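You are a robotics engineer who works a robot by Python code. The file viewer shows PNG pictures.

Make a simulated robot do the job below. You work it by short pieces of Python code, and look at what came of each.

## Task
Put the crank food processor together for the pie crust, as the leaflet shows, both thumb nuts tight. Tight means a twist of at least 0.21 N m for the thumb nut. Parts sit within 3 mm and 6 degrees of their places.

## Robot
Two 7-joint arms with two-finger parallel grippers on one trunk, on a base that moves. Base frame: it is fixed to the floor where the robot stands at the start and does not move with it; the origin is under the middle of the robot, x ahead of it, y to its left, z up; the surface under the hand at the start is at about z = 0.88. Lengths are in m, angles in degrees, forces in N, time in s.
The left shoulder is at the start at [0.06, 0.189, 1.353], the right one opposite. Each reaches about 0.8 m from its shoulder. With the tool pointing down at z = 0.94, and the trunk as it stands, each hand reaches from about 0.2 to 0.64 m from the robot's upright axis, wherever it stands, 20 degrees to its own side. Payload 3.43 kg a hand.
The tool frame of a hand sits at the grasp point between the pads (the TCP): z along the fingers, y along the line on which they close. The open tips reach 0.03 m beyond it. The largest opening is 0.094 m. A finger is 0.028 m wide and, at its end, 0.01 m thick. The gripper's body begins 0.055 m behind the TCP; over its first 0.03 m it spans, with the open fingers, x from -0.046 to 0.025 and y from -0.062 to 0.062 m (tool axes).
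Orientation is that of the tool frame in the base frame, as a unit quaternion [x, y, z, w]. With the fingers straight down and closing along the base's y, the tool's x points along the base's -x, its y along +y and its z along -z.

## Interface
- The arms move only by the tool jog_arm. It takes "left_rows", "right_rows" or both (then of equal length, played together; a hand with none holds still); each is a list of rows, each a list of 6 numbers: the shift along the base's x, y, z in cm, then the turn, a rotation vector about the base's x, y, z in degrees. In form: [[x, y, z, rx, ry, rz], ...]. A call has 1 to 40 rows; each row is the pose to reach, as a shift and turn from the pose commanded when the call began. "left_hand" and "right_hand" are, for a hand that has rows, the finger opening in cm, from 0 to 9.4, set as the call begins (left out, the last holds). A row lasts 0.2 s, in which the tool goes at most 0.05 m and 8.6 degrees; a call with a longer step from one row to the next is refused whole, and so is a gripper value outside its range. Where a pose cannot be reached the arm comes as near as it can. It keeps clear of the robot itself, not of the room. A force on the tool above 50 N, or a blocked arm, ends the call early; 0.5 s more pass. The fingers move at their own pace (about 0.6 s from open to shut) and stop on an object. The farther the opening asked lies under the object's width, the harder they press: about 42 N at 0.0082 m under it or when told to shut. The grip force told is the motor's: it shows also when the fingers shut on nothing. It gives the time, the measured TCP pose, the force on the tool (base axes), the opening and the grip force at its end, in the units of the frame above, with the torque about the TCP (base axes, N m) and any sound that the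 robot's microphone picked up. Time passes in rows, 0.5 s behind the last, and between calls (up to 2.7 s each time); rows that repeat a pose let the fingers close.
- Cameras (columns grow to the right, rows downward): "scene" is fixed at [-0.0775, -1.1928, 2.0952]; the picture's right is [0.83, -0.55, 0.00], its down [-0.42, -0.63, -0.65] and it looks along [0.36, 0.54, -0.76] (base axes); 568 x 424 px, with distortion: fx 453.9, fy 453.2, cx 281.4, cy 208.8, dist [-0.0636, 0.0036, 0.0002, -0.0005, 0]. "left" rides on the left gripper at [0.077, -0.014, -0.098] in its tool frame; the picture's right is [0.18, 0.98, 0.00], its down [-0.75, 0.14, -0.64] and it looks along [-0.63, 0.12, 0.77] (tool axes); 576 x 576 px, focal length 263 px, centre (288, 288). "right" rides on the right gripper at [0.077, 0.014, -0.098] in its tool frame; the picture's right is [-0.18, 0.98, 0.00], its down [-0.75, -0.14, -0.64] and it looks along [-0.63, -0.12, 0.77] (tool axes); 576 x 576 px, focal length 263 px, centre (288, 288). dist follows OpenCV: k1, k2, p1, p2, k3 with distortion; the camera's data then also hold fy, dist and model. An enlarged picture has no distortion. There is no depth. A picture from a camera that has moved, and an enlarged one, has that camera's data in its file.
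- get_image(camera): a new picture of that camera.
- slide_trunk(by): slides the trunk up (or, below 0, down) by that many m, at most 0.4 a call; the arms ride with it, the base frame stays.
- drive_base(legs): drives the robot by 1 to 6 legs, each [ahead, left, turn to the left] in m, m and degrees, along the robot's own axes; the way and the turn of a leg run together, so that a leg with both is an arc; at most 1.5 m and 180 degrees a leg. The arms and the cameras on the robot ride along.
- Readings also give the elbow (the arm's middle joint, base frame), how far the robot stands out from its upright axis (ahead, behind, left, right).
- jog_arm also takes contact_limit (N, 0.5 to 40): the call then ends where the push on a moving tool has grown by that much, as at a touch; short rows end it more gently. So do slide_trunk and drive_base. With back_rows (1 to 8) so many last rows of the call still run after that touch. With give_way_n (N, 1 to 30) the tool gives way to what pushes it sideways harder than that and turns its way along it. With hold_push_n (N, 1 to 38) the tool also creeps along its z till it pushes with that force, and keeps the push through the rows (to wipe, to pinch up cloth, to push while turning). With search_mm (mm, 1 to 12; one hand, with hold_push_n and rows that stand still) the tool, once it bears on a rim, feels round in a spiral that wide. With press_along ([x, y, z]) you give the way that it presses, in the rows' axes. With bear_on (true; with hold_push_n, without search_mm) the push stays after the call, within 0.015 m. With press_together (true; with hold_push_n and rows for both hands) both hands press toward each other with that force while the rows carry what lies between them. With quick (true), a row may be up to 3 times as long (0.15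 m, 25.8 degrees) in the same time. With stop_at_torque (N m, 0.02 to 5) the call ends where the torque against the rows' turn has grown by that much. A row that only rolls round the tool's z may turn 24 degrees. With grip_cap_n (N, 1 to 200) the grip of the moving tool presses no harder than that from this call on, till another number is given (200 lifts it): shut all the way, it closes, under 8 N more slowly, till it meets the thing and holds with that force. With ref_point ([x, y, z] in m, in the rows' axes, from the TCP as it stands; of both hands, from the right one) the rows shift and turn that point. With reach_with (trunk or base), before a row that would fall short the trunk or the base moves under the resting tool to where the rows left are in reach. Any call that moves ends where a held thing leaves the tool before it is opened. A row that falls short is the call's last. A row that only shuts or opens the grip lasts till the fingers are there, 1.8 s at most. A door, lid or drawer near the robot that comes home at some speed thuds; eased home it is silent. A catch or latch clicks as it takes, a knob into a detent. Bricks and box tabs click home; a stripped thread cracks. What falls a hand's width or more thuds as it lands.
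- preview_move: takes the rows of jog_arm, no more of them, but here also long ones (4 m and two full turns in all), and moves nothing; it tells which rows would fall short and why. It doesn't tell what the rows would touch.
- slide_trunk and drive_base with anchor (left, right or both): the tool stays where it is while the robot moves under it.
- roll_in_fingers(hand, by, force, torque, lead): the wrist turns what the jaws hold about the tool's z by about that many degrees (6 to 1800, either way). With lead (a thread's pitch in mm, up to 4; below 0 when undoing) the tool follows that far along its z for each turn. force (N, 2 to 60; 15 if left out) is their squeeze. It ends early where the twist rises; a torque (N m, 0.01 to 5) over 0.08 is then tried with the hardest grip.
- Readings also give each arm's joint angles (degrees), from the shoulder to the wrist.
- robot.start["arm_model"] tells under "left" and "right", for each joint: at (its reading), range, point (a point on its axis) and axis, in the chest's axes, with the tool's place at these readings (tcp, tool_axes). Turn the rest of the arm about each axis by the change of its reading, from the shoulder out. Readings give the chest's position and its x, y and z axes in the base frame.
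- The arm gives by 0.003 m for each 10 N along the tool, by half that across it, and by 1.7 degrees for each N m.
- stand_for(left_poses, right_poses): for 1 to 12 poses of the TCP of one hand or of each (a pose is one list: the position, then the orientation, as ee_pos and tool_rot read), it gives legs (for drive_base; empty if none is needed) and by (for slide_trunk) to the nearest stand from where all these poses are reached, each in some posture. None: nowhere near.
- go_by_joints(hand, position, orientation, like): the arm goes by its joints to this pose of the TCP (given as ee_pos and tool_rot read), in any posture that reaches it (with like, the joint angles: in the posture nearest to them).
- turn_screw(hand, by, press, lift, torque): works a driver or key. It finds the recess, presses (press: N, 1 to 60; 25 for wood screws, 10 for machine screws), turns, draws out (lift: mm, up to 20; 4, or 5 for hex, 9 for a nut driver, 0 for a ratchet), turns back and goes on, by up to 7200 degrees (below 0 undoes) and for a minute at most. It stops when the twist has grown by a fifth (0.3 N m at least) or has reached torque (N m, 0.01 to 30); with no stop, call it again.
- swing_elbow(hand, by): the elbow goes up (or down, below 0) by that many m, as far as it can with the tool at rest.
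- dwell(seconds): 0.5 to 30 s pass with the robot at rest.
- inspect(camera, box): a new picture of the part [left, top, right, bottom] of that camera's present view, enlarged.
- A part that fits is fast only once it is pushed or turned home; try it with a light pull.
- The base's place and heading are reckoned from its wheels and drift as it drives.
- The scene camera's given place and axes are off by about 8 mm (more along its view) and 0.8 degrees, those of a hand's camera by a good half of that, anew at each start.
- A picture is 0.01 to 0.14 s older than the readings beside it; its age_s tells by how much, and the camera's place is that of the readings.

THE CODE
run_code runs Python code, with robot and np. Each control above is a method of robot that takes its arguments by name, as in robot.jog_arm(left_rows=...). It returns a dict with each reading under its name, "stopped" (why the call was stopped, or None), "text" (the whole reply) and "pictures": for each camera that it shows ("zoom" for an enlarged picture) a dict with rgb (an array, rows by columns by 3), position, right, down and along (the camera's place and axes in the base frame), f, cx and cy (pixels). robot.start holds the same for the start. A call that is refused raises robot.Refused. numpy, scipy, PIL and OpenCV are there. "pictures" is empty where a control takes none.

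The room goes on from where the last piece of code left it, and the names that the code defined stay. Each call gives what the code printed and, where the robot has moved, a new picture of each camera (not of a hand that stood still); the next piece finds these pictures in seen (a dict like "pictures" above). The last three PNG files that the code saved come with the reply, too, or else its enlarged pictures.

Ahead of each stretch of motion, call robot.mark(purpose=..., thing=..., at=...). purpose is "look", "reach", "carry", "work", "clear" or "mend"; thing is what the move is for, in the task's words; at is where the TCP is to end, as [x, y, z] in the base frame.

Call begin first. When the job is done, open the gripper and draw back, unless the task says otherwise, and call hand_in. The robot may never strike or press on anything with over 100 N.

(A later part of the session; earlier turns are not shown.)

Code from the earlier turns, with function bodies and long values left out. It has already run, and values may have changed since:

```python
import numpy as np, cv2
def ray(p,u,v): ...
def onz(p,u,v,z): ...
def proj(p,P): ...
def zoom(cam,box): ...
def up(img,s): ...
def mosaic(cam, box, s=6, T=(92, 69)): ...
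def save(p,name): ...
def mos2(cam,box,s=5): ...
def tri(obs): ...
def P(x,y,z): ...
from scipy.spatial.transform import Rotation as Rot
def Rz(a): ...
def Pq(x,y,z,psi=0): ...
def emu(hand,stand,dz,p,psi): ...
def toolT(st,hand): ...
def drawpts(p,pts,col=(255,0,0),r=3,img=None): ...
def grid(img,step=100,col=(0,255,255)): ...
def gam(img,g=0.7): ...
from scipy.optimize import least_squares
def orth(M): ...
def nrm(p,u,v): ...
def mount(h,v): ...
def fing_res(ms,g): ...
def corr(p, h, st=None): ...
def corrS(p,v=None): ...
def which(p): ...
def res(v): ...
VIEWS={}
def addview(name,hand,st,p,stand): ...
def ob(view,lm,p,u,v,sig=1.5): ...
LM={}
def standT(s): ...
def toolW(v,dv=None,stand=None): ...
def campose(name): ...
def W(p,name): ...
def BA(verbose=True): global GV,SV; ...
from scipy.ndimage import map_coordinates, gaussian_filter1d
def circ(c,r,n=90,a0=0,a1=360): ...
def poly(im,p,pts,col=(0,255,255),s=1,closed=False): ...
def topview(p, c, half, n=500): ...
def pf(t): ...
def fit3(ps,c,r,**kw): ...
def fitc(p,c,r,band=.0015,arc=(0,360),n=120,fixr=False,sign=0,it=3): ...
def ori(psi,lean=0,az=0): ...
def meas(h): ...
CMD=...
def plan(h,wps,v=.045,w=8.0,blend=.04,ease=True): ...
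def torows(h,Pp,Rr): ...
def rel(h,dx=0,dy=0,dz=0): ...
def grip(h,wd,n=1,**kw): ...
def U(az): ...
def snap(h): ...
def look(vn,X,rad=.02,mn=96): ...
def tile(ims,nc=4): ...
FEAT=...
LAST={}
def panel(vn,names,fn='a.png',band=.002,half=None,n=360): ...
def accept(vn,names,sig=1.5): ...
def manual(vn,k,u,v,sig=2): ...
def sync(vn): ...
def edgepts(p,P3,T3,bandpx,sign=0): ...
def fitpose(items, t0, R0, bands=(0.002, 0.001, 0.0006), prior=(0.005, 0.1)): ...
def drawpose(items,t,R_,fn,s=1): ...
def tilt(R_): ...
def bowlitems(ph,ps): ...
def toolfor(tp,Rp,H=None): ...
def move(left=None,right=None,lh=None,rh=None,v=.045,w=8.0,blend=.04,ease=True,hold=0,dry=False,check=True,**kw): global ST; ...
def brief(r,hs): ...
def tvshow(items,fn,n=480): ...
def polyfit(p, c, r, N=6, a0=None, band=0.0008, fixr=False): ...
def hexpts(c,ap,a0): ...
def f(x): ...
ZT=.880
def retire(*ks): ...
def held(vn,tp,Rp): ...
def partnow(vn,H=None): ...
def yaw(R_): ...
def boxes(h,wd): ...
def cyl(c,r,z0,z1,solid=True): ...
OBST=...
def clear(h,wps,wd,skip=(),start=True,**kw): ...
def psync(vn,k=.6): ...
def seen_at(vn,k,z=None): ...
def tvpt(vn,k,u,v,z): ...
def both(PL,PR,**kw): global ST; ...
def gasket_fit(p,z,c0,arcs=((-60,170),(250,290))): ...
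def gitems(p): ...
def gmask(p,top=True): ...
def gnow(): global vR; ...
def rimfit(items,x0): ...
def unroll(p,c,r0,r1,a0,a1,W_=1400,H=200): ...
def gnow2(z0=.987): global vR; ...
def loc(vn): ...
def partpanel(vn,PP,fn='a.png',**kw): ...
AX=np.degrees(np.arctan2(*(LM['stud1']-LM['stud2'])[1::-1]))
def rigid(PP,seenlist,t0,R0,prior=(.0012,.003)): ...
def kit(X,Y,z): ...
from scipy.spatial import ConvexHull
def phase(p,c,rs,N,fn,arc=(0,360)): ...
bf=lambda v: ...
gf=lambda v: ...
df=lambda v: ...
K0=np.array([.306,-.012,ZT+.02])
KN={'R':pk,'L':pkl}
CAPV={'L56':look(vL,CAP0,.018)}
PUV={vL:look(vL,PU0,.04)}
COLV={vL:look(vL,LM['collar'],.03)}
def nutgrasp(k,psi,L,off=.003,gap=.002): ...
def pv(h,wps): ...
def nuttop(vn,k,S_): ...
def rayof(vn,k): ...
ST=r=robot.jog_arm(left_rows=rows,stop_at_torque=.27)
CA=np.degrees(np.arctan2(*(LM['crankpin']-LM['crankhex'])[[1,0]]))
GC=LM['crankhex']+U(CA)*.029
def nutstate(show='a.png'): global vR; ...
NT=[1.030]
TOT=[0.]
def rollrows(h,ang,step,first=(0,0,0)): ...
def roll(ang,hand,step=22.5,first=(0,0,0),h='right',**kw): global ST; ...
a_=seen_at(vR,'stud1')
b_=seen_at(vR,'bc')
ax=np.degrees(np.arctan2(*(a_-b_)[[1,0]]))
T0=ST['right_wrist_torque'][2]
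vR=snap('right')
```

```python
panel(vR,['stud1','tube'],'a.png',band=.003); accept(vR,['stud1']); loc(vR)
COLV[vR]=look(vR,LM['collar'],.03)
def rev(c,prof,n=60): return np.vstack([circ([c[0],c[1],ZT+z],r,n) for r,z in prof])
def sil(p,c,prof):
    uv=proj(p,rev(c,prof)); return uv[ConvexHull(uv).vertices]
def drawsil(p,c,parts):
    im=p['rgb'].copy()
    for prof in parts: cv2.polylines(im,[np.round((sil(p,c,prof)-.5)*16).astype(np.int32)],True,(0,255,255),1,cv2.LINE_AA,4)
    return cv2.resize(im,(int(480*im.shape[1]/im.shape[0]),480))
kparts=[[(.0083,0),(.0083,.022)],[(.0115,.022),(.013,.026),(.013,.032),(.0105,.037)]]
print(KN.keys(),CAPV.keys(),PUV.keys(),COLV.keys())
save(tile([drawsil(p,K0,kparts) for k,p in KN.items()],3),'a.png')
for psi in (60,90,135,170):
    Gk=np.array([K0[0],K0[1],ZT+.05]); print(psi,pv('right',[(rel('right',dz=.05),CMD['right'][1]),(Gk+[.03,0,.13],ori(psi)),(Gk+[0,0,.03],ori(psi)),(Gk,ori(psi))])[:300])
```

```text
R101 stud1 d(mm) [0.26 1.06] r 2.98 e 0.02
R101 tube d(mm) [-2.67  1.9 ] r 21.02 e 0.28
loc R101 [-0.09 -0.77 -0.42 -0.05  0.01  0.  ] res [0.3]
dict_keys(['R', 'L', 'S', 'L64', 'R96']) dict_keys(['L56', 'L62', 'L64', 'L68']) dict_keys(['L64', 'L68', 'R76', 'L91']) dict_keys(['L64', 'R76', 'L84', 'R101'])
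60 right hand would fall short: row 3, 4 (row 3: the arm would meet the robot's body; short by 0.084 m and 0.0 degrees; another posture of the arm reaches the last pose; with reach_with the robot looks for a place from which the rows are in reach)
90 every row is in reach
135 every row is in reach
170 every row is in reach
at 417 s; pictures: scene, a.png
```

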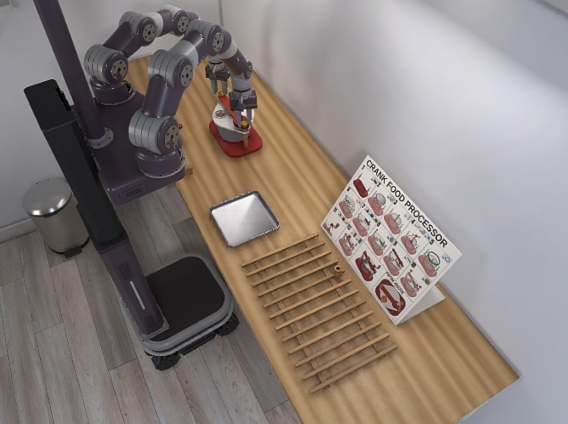

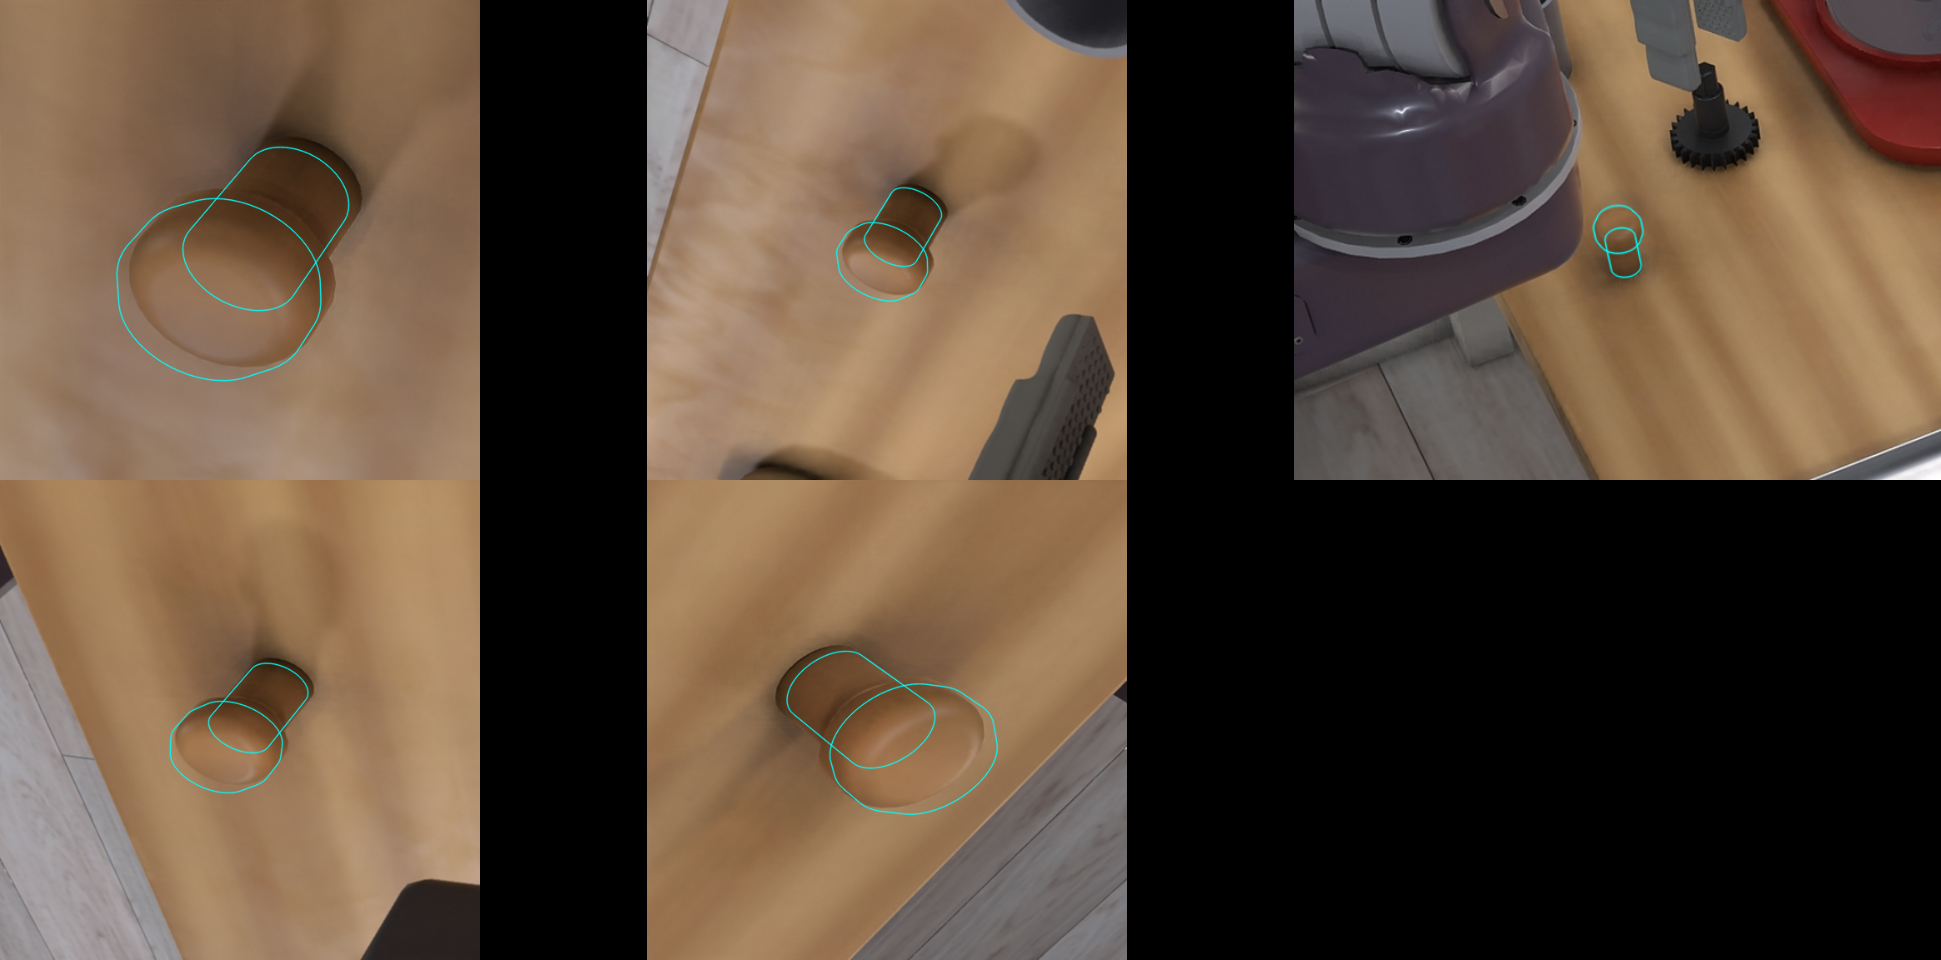

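```python
def resample(P_,n):
    Q=np.vstack([P_,P_[:1]]); s=np.r_[0,np.cumsum(np.linalg.norm(np.diff(Q,axis=0),axis=1))]; u=np.linspace(0,s[-1],n,endpoint=False)
    X=np.c_[np.interp(u,s,Q[:,0]),np.interp(u,s,Q[:,1])]; T=np.roll(X,-1,0)-np.roll(X,1,0); N=np.c_[T[:,1],-T[:,0]]; N/=np.linalg.norm(N,axis=1)[:,None]
    if ((X-X.mean(0))*N).sum()<0: N=-N
    return X,N
def sdist(P_,E):
    T=np.roll(P_,-1,0)-P_; N=np.c_[T[:,1],-T[:,0]]; N/=np.linalg.norm(N,axis=1)[:,None]+1e-12
    if ((P_-P_.mean(0))*N).sum()<0: N=-N
    return (E@N.T-(P_*N).sum(1)).max(1)
def silfit(views,model,x0,sc,bands=(.002,.001,.0006),prior=3.,mask=None):
    # model(x)-> list of 3D point clouds (convex parts)
    x=np.array(x0,float); sc=np.array(sc,float)
    hull=lambda p,X:(lambda uv:uv[ConvexHull(uv).vertices])(proj(p,X))
    for bd in bands:
        D=[]; parts=model(x)
        for vi,p in enumerate(views):
            H=[hull(p,X) for X in parts]; ppm=p['f']/np.linalg.norm(parts[0].mean(0)-p['position']); b=max(3,bd*ppm); img=cv2.GaussianBlur(p['rgb'].astype(np.float32),(0,0),1.)
            for i,h in enumerate(H):
                X,N=resample(h,70); ok=np.ones(len(X),bool)
                for j,g in enumerate(H):
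                    if j!=i: ok&=sdist(g,X)>b
                if mask is not None: ok&=mask(vi,X)
                ok&=(X>8).all(1)&(X[:,0]<img.shape[1]-8)&(X[:,1]<img.shape[0]-8)
                X,N=X[ok],N[ok]
                if not len(X): continue
                off=np.arange(-b-3,b+3,.5); S_=X[:,None]+N[:,None]*off[None,:,None]-.5
                v=np.stack([map_coordinates(img[...,k],[S_[...,1],S_[...,0]],order=1,mode='nearest') for k in range(3)],-1)
                g=np.linalg.norm(gaussian_filter1d(v,2,axis=1,order=1),axis=2); g[:,np.abs(off)>b]=0; j=g.argmax(1); w=g.max(1)
                k=w>.2*np.percentile(w,75); D.append((p,i,(X+N*off[j][:,None])[k],ppm))
        def f(u):
            parts=model(x+u*sc)
            return np.concatenate([sdist(hull(p,parts[i]),E)/ppm/.0002 for p,i,E,ppm in D]+[(x+u*sc-x0)/sc/prior])
        s=least_squares(f,np.zeros(len(x)),loss='cauchy',diff_step=None,x_scale=1.,max_nfev=25,jac='2-point'); x=x+s.x*sc
    return x,float(np.median(np.abs(s.fun)))*.2
def drawm(p,parts):
    im=p['rgb'].copy()
    for X in parts:
        uv=proj(p,X); cv2.polylines(im,[np.round((uv[ConvexHull(uv).vertices]-.5)*16).astype(np.int32)],True,(0,255,255),1,cv2.LINE_AA,4)
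    return cv2.resize(im,(480,480))
def headprof(r,z0,z1,f):
    return [(r-f+f*np.cos(a),z1-f+f*np.sin(a)) for a in np.linspace(0,np.pi/2,5)]+[(r-f+f*np.cos(a),z0+f-f*np.sin(a)) for a in np.linspace(0,np.pi/2,5)]
knobm=lambda x:[rev(x[:2],[(x[2],0),(x[2],x[4]+.002)],36),rev(x[:2],headprof(x[3],x[4],x[5],x[6]),36)]
kv=[KN['R'],KN['L'],KN['L64'],KN['R96']]
xk,e=silfit(kv,knobm,[.3075,-.012,.0088,.0128,.020,.036,.005],[.001]*7); print('knob',xk,e)
capm=lambda x:[rev(x[:2],[(x[2],0),(x[2],x[3]),(x[2]*.55,x[4])],36)]
cv_=list(CAPV.values()); xc,e=silfit(cv_,capm,[.386,.254,.011,.010,.0115],[.001]*5); print('cap',xc,e)
pum=lambda x:[rev(x[:2],[(x[2],0),(x[2],x[4])],36),rev(x[:2],[(x[3],x[4]),(x[3],x[5])],36),rev(x[:2],[(x[6],x[5]),(x[6],x[7]-.002),(x[6]-.002,x[7])],36)]
pv_=[PUV['L64'],PUV['L68'],PUV['L91']]; xp,e=silfit(pv_,pum,[.7235,.280,.017,.022,.056,.059,.012,.073],[.001]*8,bands=(.003,.002,.001,.0006)); print('pusher',xp,e)
save(tile([drawm(p,knobm(xk)) for p in kv]+[drawm(p,capm(xc)) for p in cv_]+[drawm(p,pum(xp)) for p in pv_],4),'a.png')
```

```text
knob [ 0.3067 -0.0116  0.009   0.0129  0.0179  0.0347  0.0058] 0.22655195488923163
cap [0.3859 0.2542 0.0111 0.0096 0.0115] 0.21241472759064056
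pusher [0.7238 0.2799 0.0167 0.0225 0.0544 0.0586 0.0119 0.0729] 0.25331437748780483
at 417 s; pictures: a.png
```

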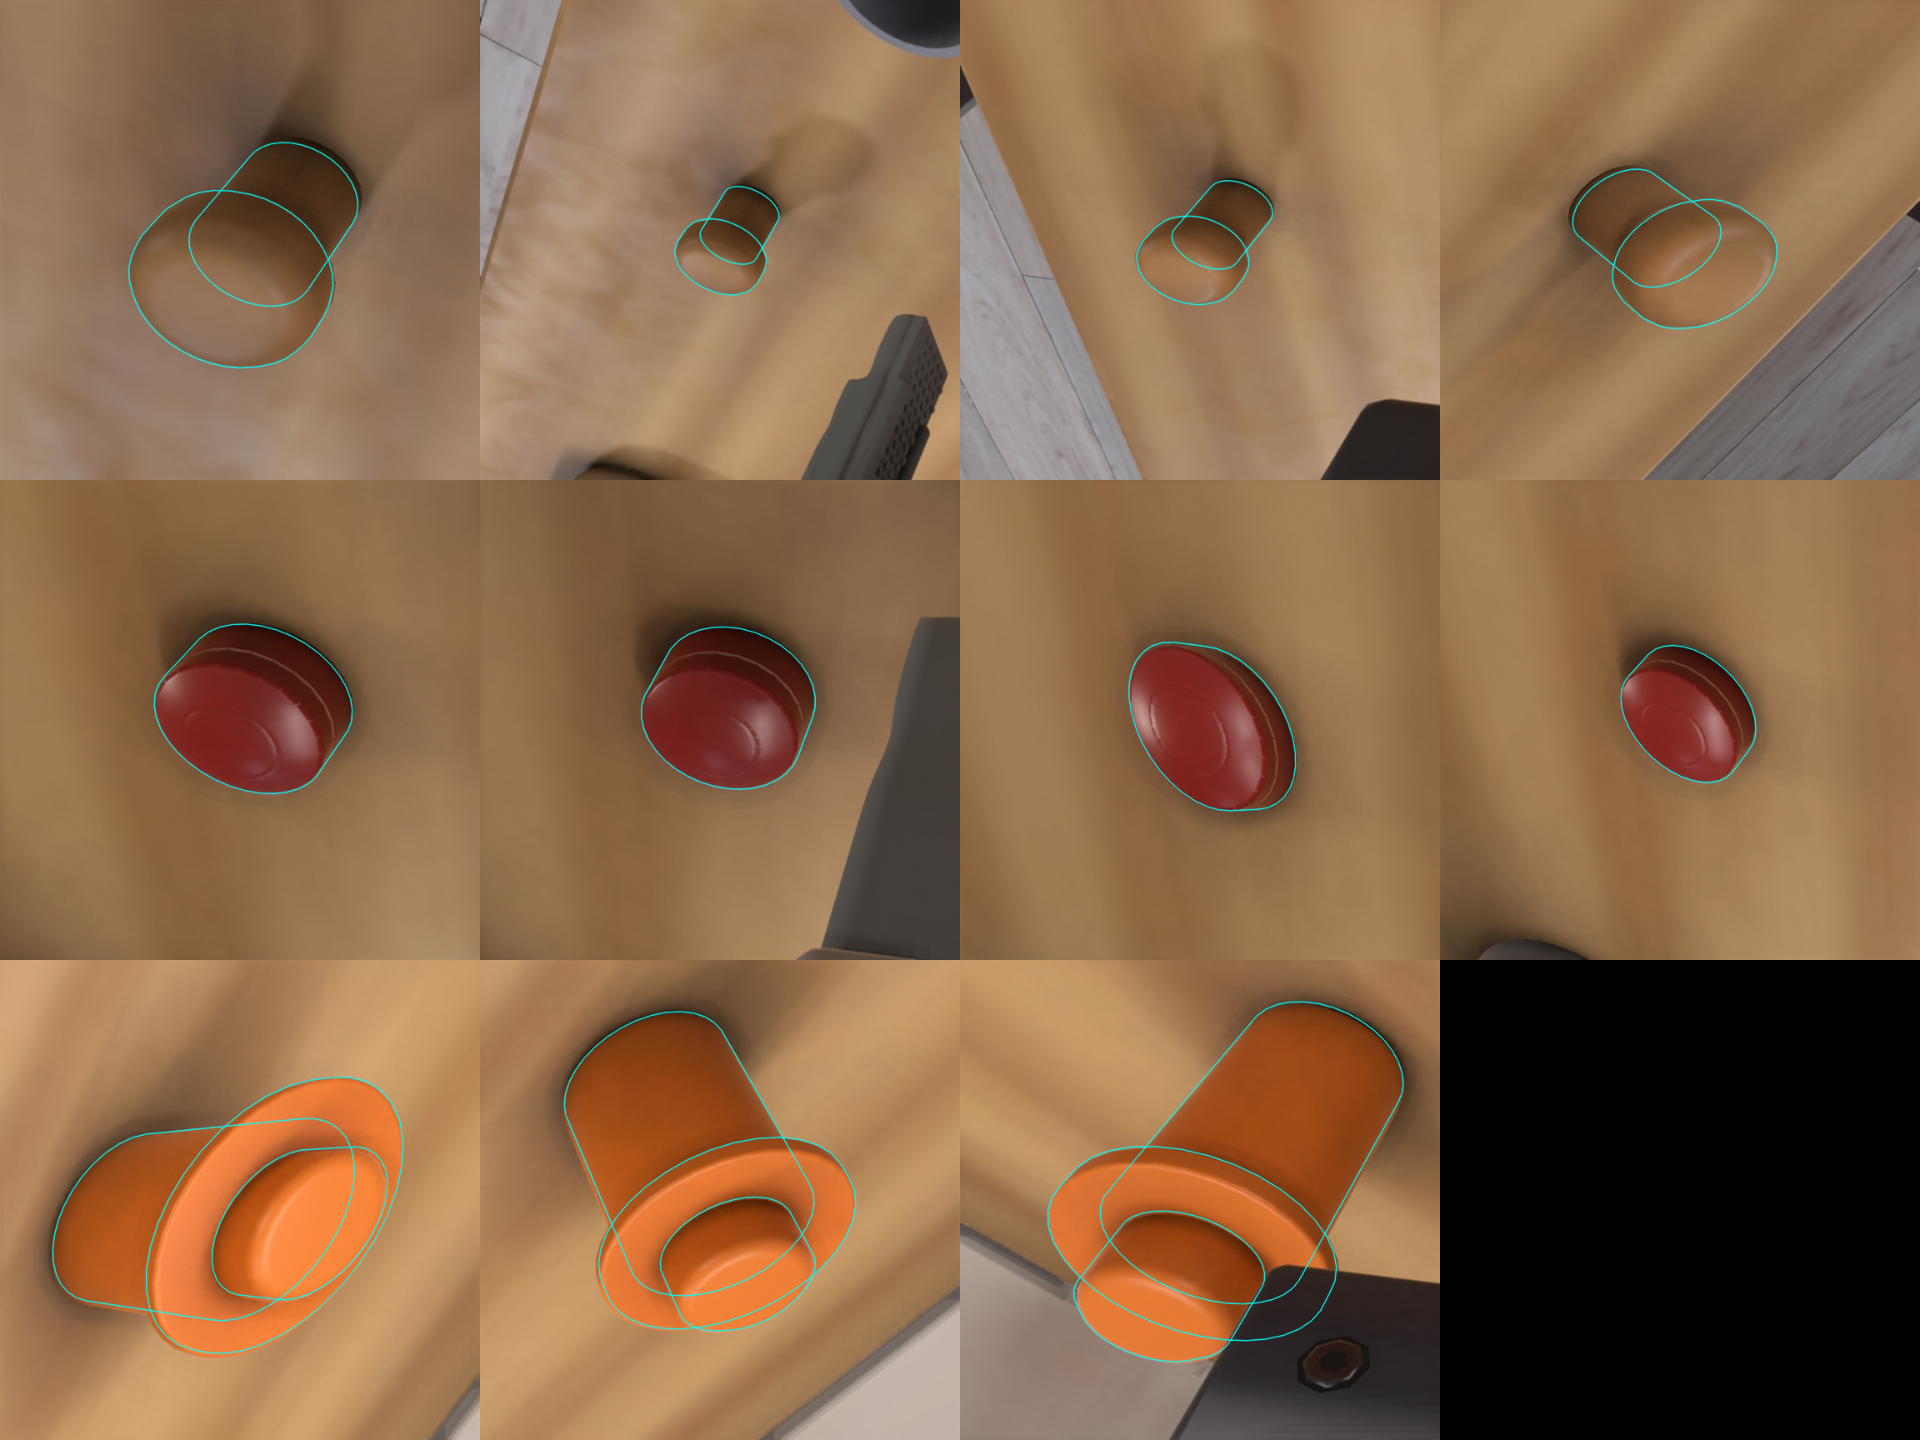

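```python
OBST['nutB']=cyl(LM['stud1'],.014,1.011,1.025)
GK=np.array([xk[0],xk[1],ZT+.020+.03]); RK=ori(100)
wR=[(rel('right',dz=.04),None,.02),(GK+[.05,0,.15],RK,.05),(GK+[0,0,.028],RK)]
clear('right',wR+[(GK,RK)],.036,skip=('nutB','post1','sp_a','bridge','bowl'))
move(right=wR+[(GK,RK)],dry=True)
robot.mark(purpose='clear',thing='second thumb nut',at=[float(x) for x in rel('right',dz=.04)])
grip('right',3.6)
robot.mark(purpose='reach',thing='wooden knob',at=[float(x) for x in GK])
move(right=wR)
vR=snap('right'); vL=snap('left'); save(np.hstack([VIEWS[vL]['pic']['rgb'],VIEWS[vR]['pic']['rgb']]),'h.png')
panel(vL,['crankhex','crankpin'],'a.png',band=.004); print(ST['chest position'])
save(look('S',kit(0,0,1.0),.12),'b.png')
```

```text
clearance {'lid': (35, 'f2', 0.0), 'biggear': (15, 'F1', 0.0)}
11 rows every row is in reach
t=417.9 right pos=[ 0.5431 -0.0265  1.0477] err(mm)=[ 1.8  0.3 -0.1] rot err=[-0.2  0.   0.6] F=[0.2, -0.1, 0.1] T=[0.0, 0.0, -0.01] w=0.0361 g=0.1
t=420.3 right pos=[ 0.3084 -0.0125  0.9575] err(mm)=[ 1.7 -0.8 -0.5] rot err=[-0.1  0.1  1.1] F=[0.9, -0.9, 0.1] T=[-0.01, -0.02, 0.01] w=0.0361 g=0.0
L103 crankhex d(mm) [0.01 1.2 ] r 12.02 e 0.04
L103 crankpin d(mm) [-0.3   0.63] r 2.59 e 0.05
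[0.092, -0.0728, 1.3329]
at 420 s; pictures: scene, right, h.png, a.png, b.png
```

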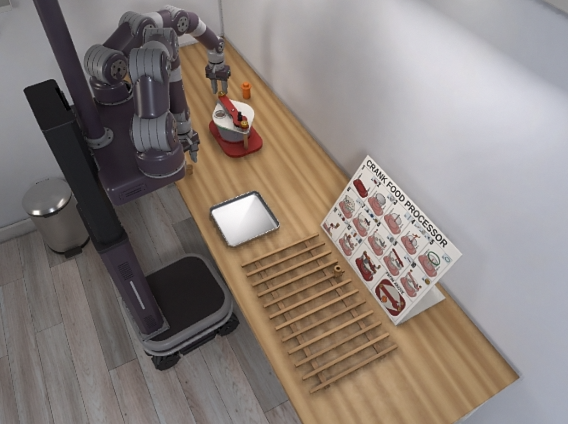

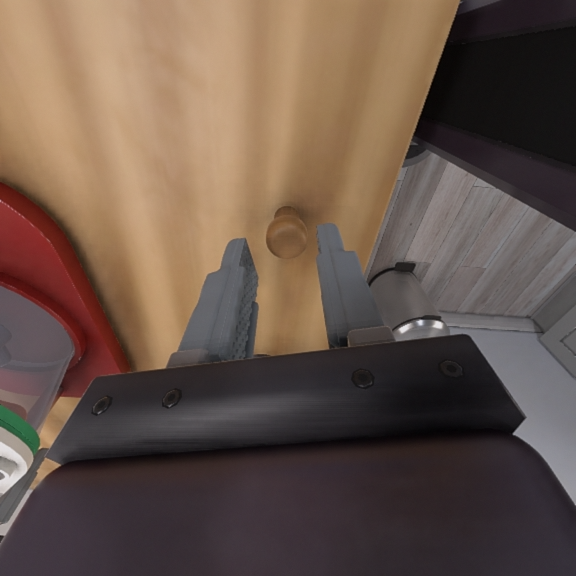

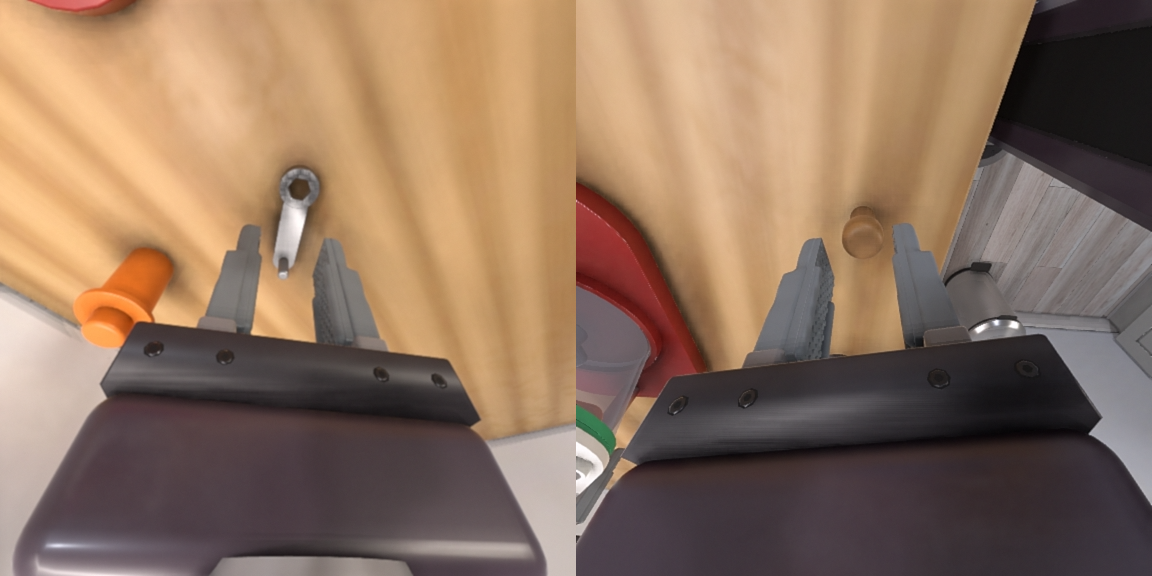

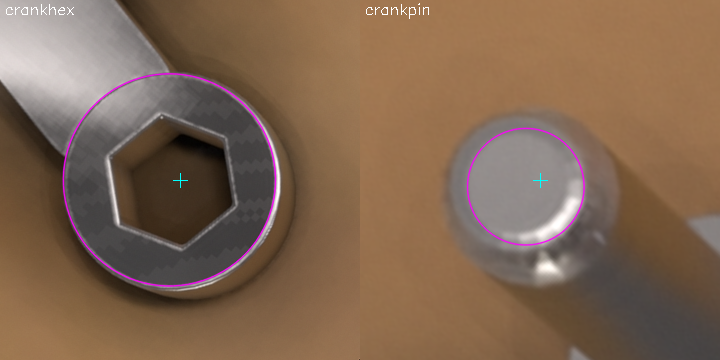

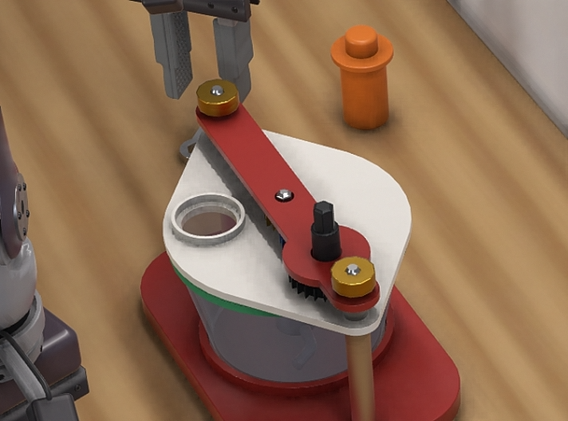

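```python
CMD['right']=(CMD['right'][0],meas('right')[1])
ph=look(vL,LM['crankhex'],.016); cc,rr,aa,im0=polyfit(ph,seen_at(vL,'crankhex'),.0063,6,39,band=.0004); print(cc,rr,aa)
u,v=proj(ph,cc)[0]; ob(vL,'crankhex',ph,u,v,1.5); manual(vL,'crankpin',521,178,3); loc(vL)
tt,Rm=toolW(VIEWS[vL]); d=GC-tt; print(d,(yaw(Rot.from_matrix(Rm))+180)%360,CA)
robot.mark(purpose='reach',thing='crank arm',at=[float(x) for x in GC])
move(left=[(rel('left',d[0]*.7,d[1]*.7,d[2]+.0008),None)],v=.012,contact_limit=6)
grip('left',0,2)
vL=snap('left'); save(VIEWS[vL]['pic'],'h.png')
ph=look(vL,LM['crankhex'],.016); cc,rr,aa,im0=polyfit(ph,LM['crankhex'],.0063,6,39,band=.0015); print(cc,rr,aa); save(im0,'b.png')
panel(vL,['crankhex','crankpin'],'a.png',band=.003)
```

```text
[0.5952 0.3067 0.8866] 0.006575590324048137 39.58556901495944
loc L103 [ 0.08 -0.77 -0.21 -0.16 -0.05  0.13] res [0.4 0.2]
[ 0.0004  0.0018 -0.0341] 39.05379827869547 39.04883391911005
t=422.1 left pos=[0.618  0.3245 0.913 ] err(mm)=[ 0.  -0.8 -0.7] rot err=[-0.1 -0.   0. ] F=[0.4, -0.3, -0.6] T=[-0.03, 0.01, 0.01] w=0.0349 g=0.2
t=422.9 left pos=[0.6171 0.3256 0.9128] err(mm)=[-0.9  0.3 -0.9] rot err=[-0.3  0.1  0.1] F=[0.5, -1.2, 0.3] T=[0.03, 0.02, -0.01] w=0.0145 g=41.3
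[0.5953 0.3072 0.8866] 0.006548072795457047 39.154423067743565
L104 crankhex d(mm) [0.2  1.67] r 12.01 e 0.04
L104 crankpin d(mm) [-0.2   1.59] r 2.92 e 0.02
at 423 s; pictures: scene, left, h.png, b.png, a.png
```

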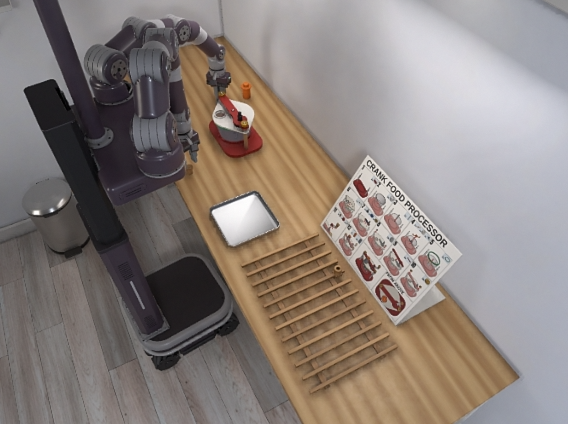

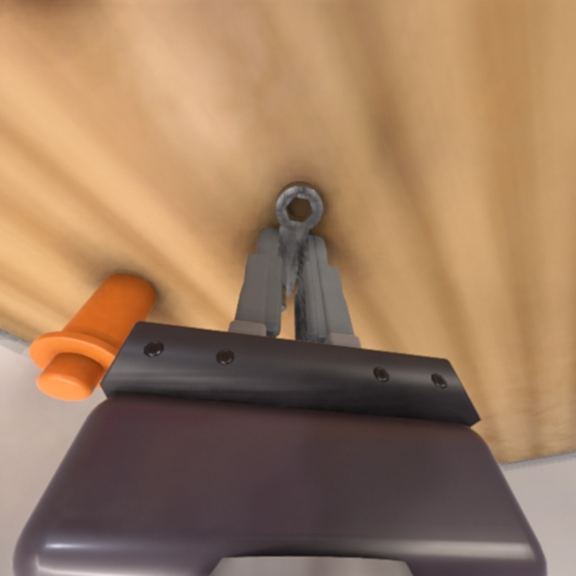

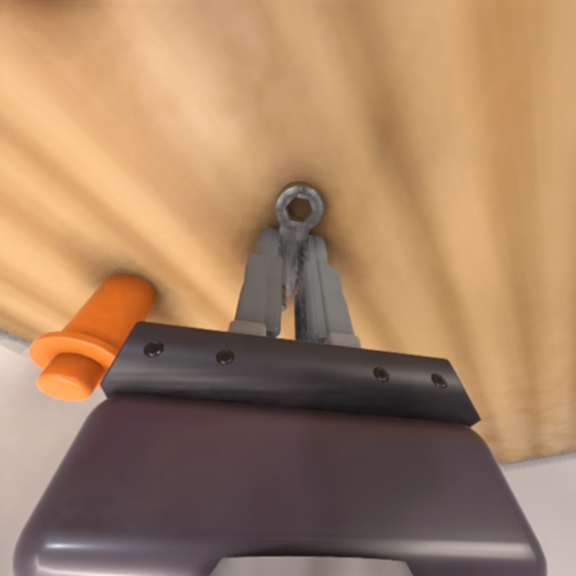

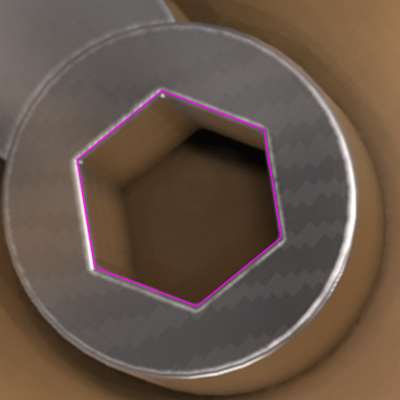

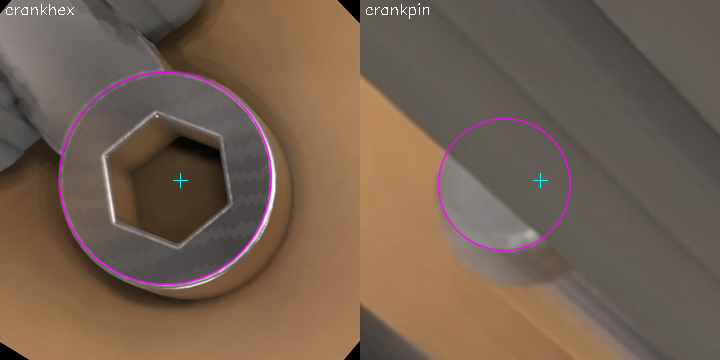

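```python
HELD=held(vL,cc,Rz(aa)); print(HELD[0]); retire('crankhex','crankpin'); CT_=.0068
p=W(LAST[('R96','hex')][0],'R96'); c_,r_,a_,im0=polyfit(p,LM['hex'],.0044,6,25,band=.0005); print(c_,r_,a_); save(im0,'b.png')
HA=a_-60
tp,Rt=toolfor(LM['hex']+[0,0,CT_+.008],Rz(HA)); print(tp,yaw(Rt),tilt(Rt))
robot.mark(purpose='carry',thing='crank arm',at=[float(tp[0]),float(tp[1]),float(tp[2]-.025)])
wps=[(rel('left',dz=.175),None,.06),(tp+[0,.0,.022],Rt,.02),(tp,Rt)]
clear('left',wps,.015); move(left=wps,dry=True)
```

```text
[ 0.0285 -0.0001  0.0262]
[0.5449 0.0125 1.0467] 0.00452889590200484 25.090730820095512
[ 0.5686 -0.0035  1.0876] 145.0788927909204 [-0.26  0.04]
clearance {'post2': (35, 'cam', 0.0), 'pusher': (29, 'body', 0.0), 'lid': (31, 'cam', 0.0), 'sp_b': (32, 'cam', 0.0), 'bridge': (21, 'cam', 0.0), 'nutA': (25, 'cam', 0.0), 'biggear': (14, 'f1', 0.98), 'post1': (32, 'f2', 0.98), 'nutB': (33, 'f2', 0.98)}
16 rows every row is in reach
at 423 s; pictures: scene, b.png
```

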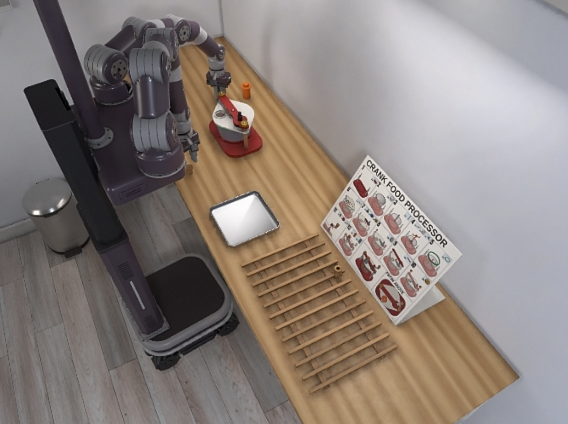

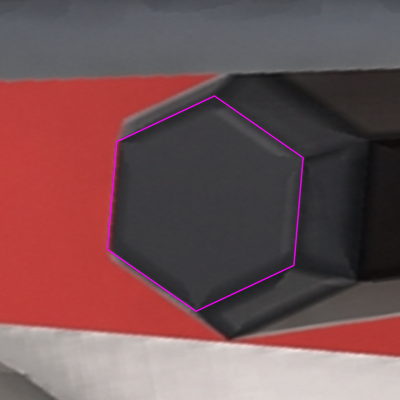

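```python
BL=np.array([-.0005,.0005,-.001]); wps=[(rel('left',dz=.175),None,.06),(tp-BL+[0,.0,.022],Rt,.02),(tp-BL,Rt)]
move(left=wps)
vL=snap('left'); save(VIEWS[vL]['pic'],'h.png')
t,R_=partnow(vL); LM['_h']=t; FEAT['_h']=.012
panel(vL,['_h','hex','stud1','bc','stud2','collar'],'a.png',band=.003)
save(look(vL,t-[0,0,.015],.025),'b.png')
```

```text
t=426.6 left pos=[ 0.5695 -0.0064  1.087 ] err(mm)=[ 0.4 -2.4 -1.6] rot err=[0.1 0.1 0. ] F=[-0.6, 0.3, -0.6] T=[-0.01, 0.03, -0.01] w=0.0145 g=41.8
L105 _h d(mm) [0.08 0.37] r 12.04 e 0.03
L105 hex d(mm) [0.05 0.9 ] r 5.19 e 0.11
L105 stud1 d(mm) [-0.2   1.26] r 3.01 e 0.03
L105 bc d(mm) [-0.65  0.46] r 6.53 e 0.03
L105 stud2 d(mm) [2.84 3.01] r 2.87 e 0.11
L105 collar d(mm) [ 0.74 -0.18] r 23.62 e 0.07
at 427 s; pictures: scene, left, h.png, a.png, b.png
```

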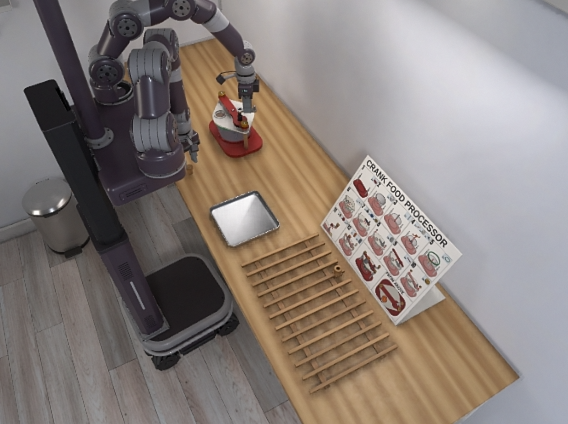

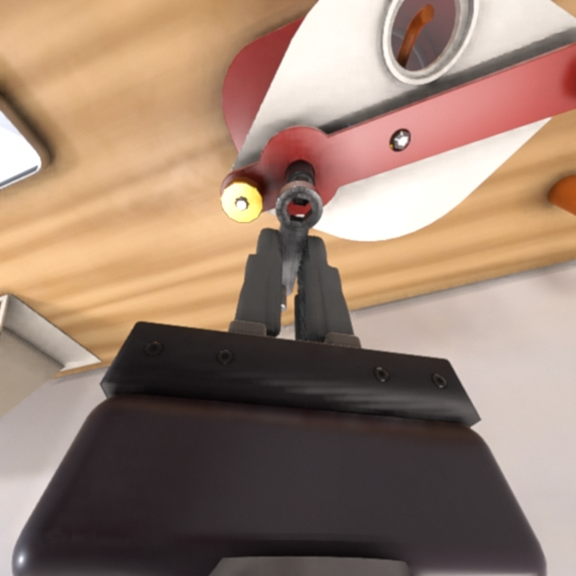

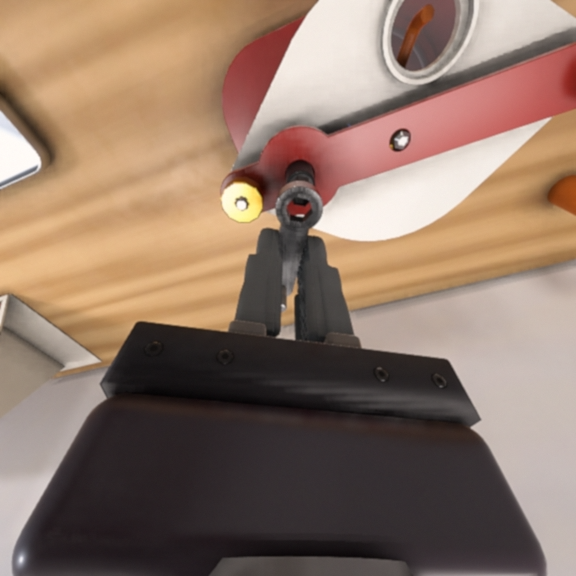

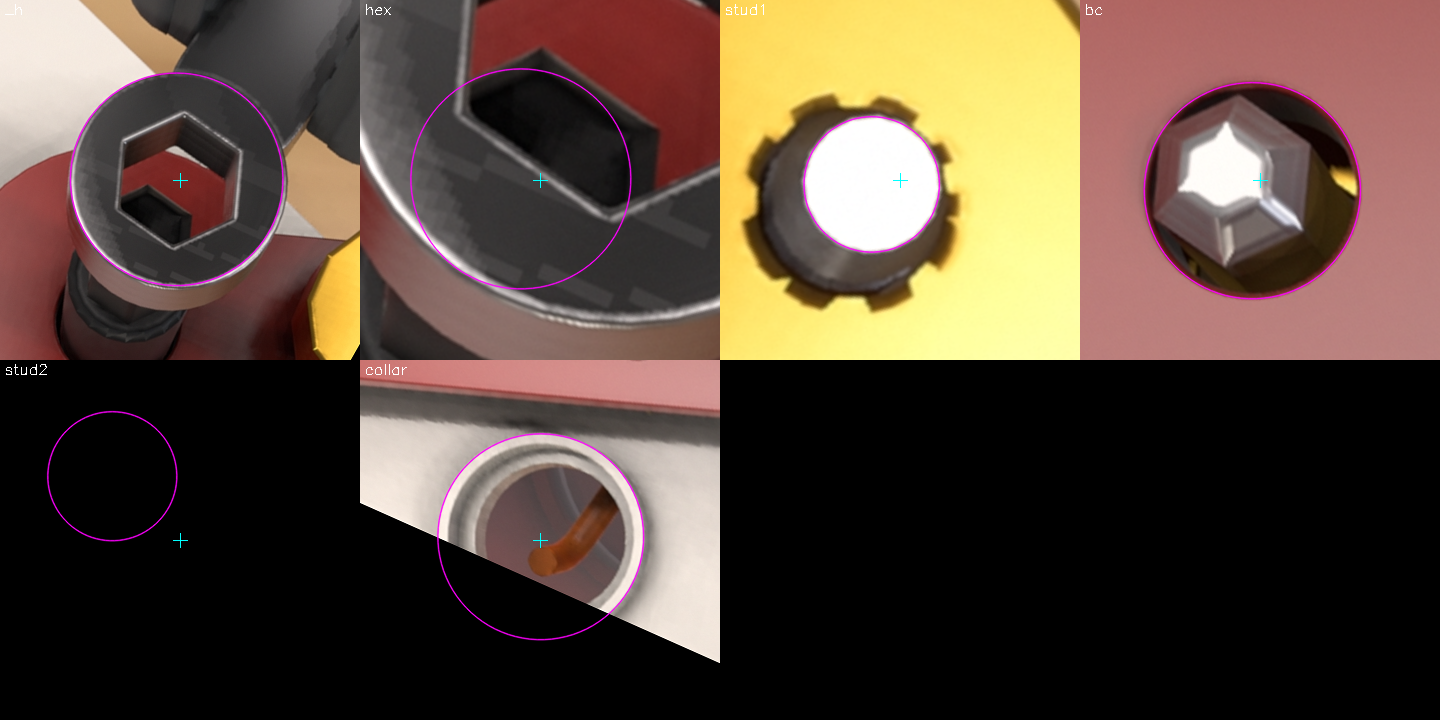

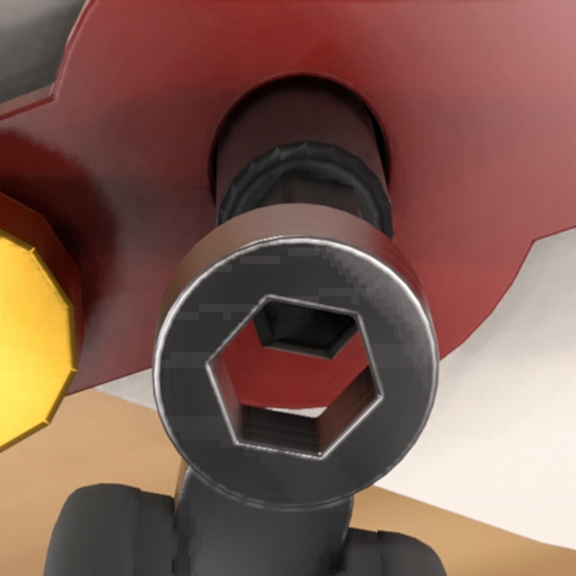

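```python
accept(vL,['stud1','bc']); loc(vL); COLV[vL]=look(vL,LM['collar'],.03)
def hexp(c,ap,a0,z):
    a=np.radians(a0+30+60*np.arange(7)); r=ap/np.cos(np.pi/6); return np.c_[c[0]+r*np.cos(a),c[1]+r*np.sin(a),np.full(7,z)]
t,R_=partnow(vL); ph=look(vL,t,.016); cc,rr,aa,im0=polyfit(ph,t,.0065,6,25,band=.0005); print(t,cc,rr,aa,yaw(R_))
HELD=held(vL,cc,Rz(aa-60-yaw(R_))*R_); t,R_=partnow(vL)
pz=look(vL,t-[0,0,.018],.022); im=gam(pz['rgb'],.6).copy(); im=up(im,2); q=dict(pz,f=pz['f']*2,cx=pz['cx']*2,cy=pz['cy']*2)
poly(im,q,hexp(LM['hex'],.0045,25,1.0467),(0,255,255)); poly(im,q,hexp(LM['hex'],.006,25,1.0452),(255,255,0)); poly(im,q,circ([*LM['hex'][:2],1.0295],.009),(0,255,0))
save(im,'a.png'); print((LM['hex']-t)*1000,tilt(R_))
```

```text
loc L105 [ 0.09 -0.84  0.94  0.18 -0.1  -0.78] res [1.1 1. ]
[0.546  0.0098 1.0621] [0.5459 0.0099 1.0621] 0.0065880654684821694 24.87774129534448 -34.990950443766586
[ -0.8438   2.8407 -15.386 ] [ 0.02 -0.06]
at 427 s; pictures: a.png
```

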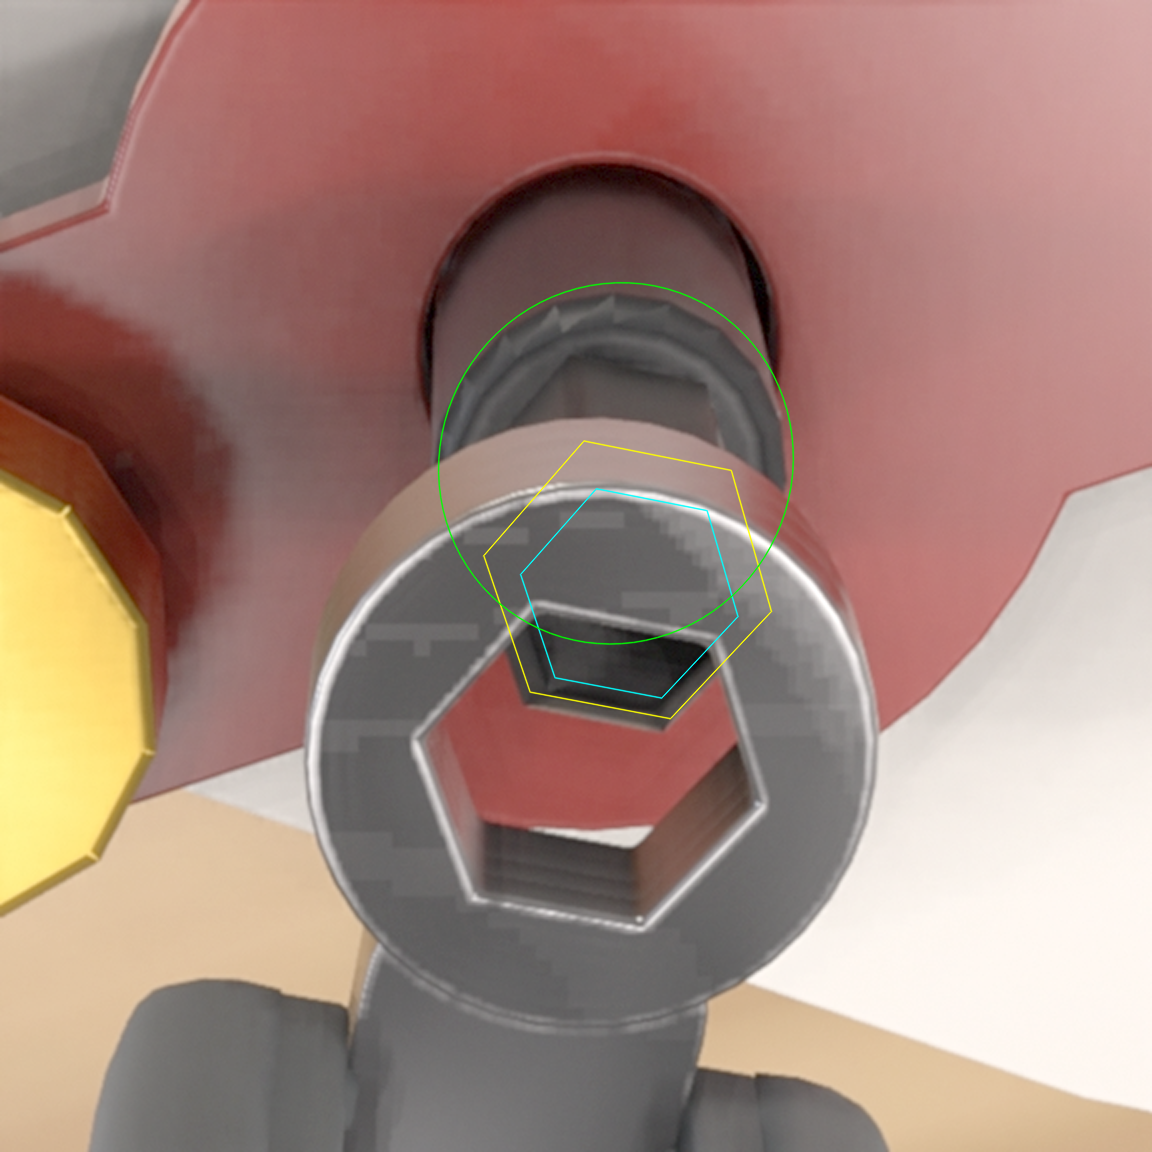

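```python
LM['hex']=LM['hex']+U(-35)*.00055-U(55)*.00025; d=LM['hex']-t
move(left=[(rel('left',d[0]*.72,d[1]*.72,-.005),None)],v=.004)
vL=snap('left'); panel(vL,['stud1','bc'],'b.png',band=.003); accept(vL,['stud1','bc']); loc(vL)
t,R_=partnow(vL); print((LM['hex']-t)*1000,tilt(R_),yaw(R_))
pz=look(vL,t-[0,0,.014],.022); im=up(gam(pz['rgb'],.6),2); q=dict(pz,f=pz['f']*2,cx=pz['cx']*2,cy=pz['cy']*2)
poly(im,q,hexp(t,.006,25,1.0452),(255,255,0)); save(im[200:1000,200:1000],'a.png')
```

```text
t=427.4 left pos=[ 0.5693 -0.003   1.0832] err(mm)=[ 0.6 -0.6 -0.4] rot err=[0.1 0.1 0. ] F=[-0.3, -1.1, -0.6] T=[-0.01, 0.0, 0.0] w=0.0145 g=42.5
L106 stud1 d(mm) [-0.43  1.59] r 3.0 e 0.03
L106 bc d(mm) [-1.03  0.63] r 6.53 e 0.03
loc L106 [ 0.29 -1.07  1.15  0.23 -0.19 -1.1 ] res [1.3 1.3]
[ -0.3066  -0.339  -11.1601] [ 0.   -0.07] -35.05262342112273
at 427 s; pictures: scene, left, b.png, a.png
```

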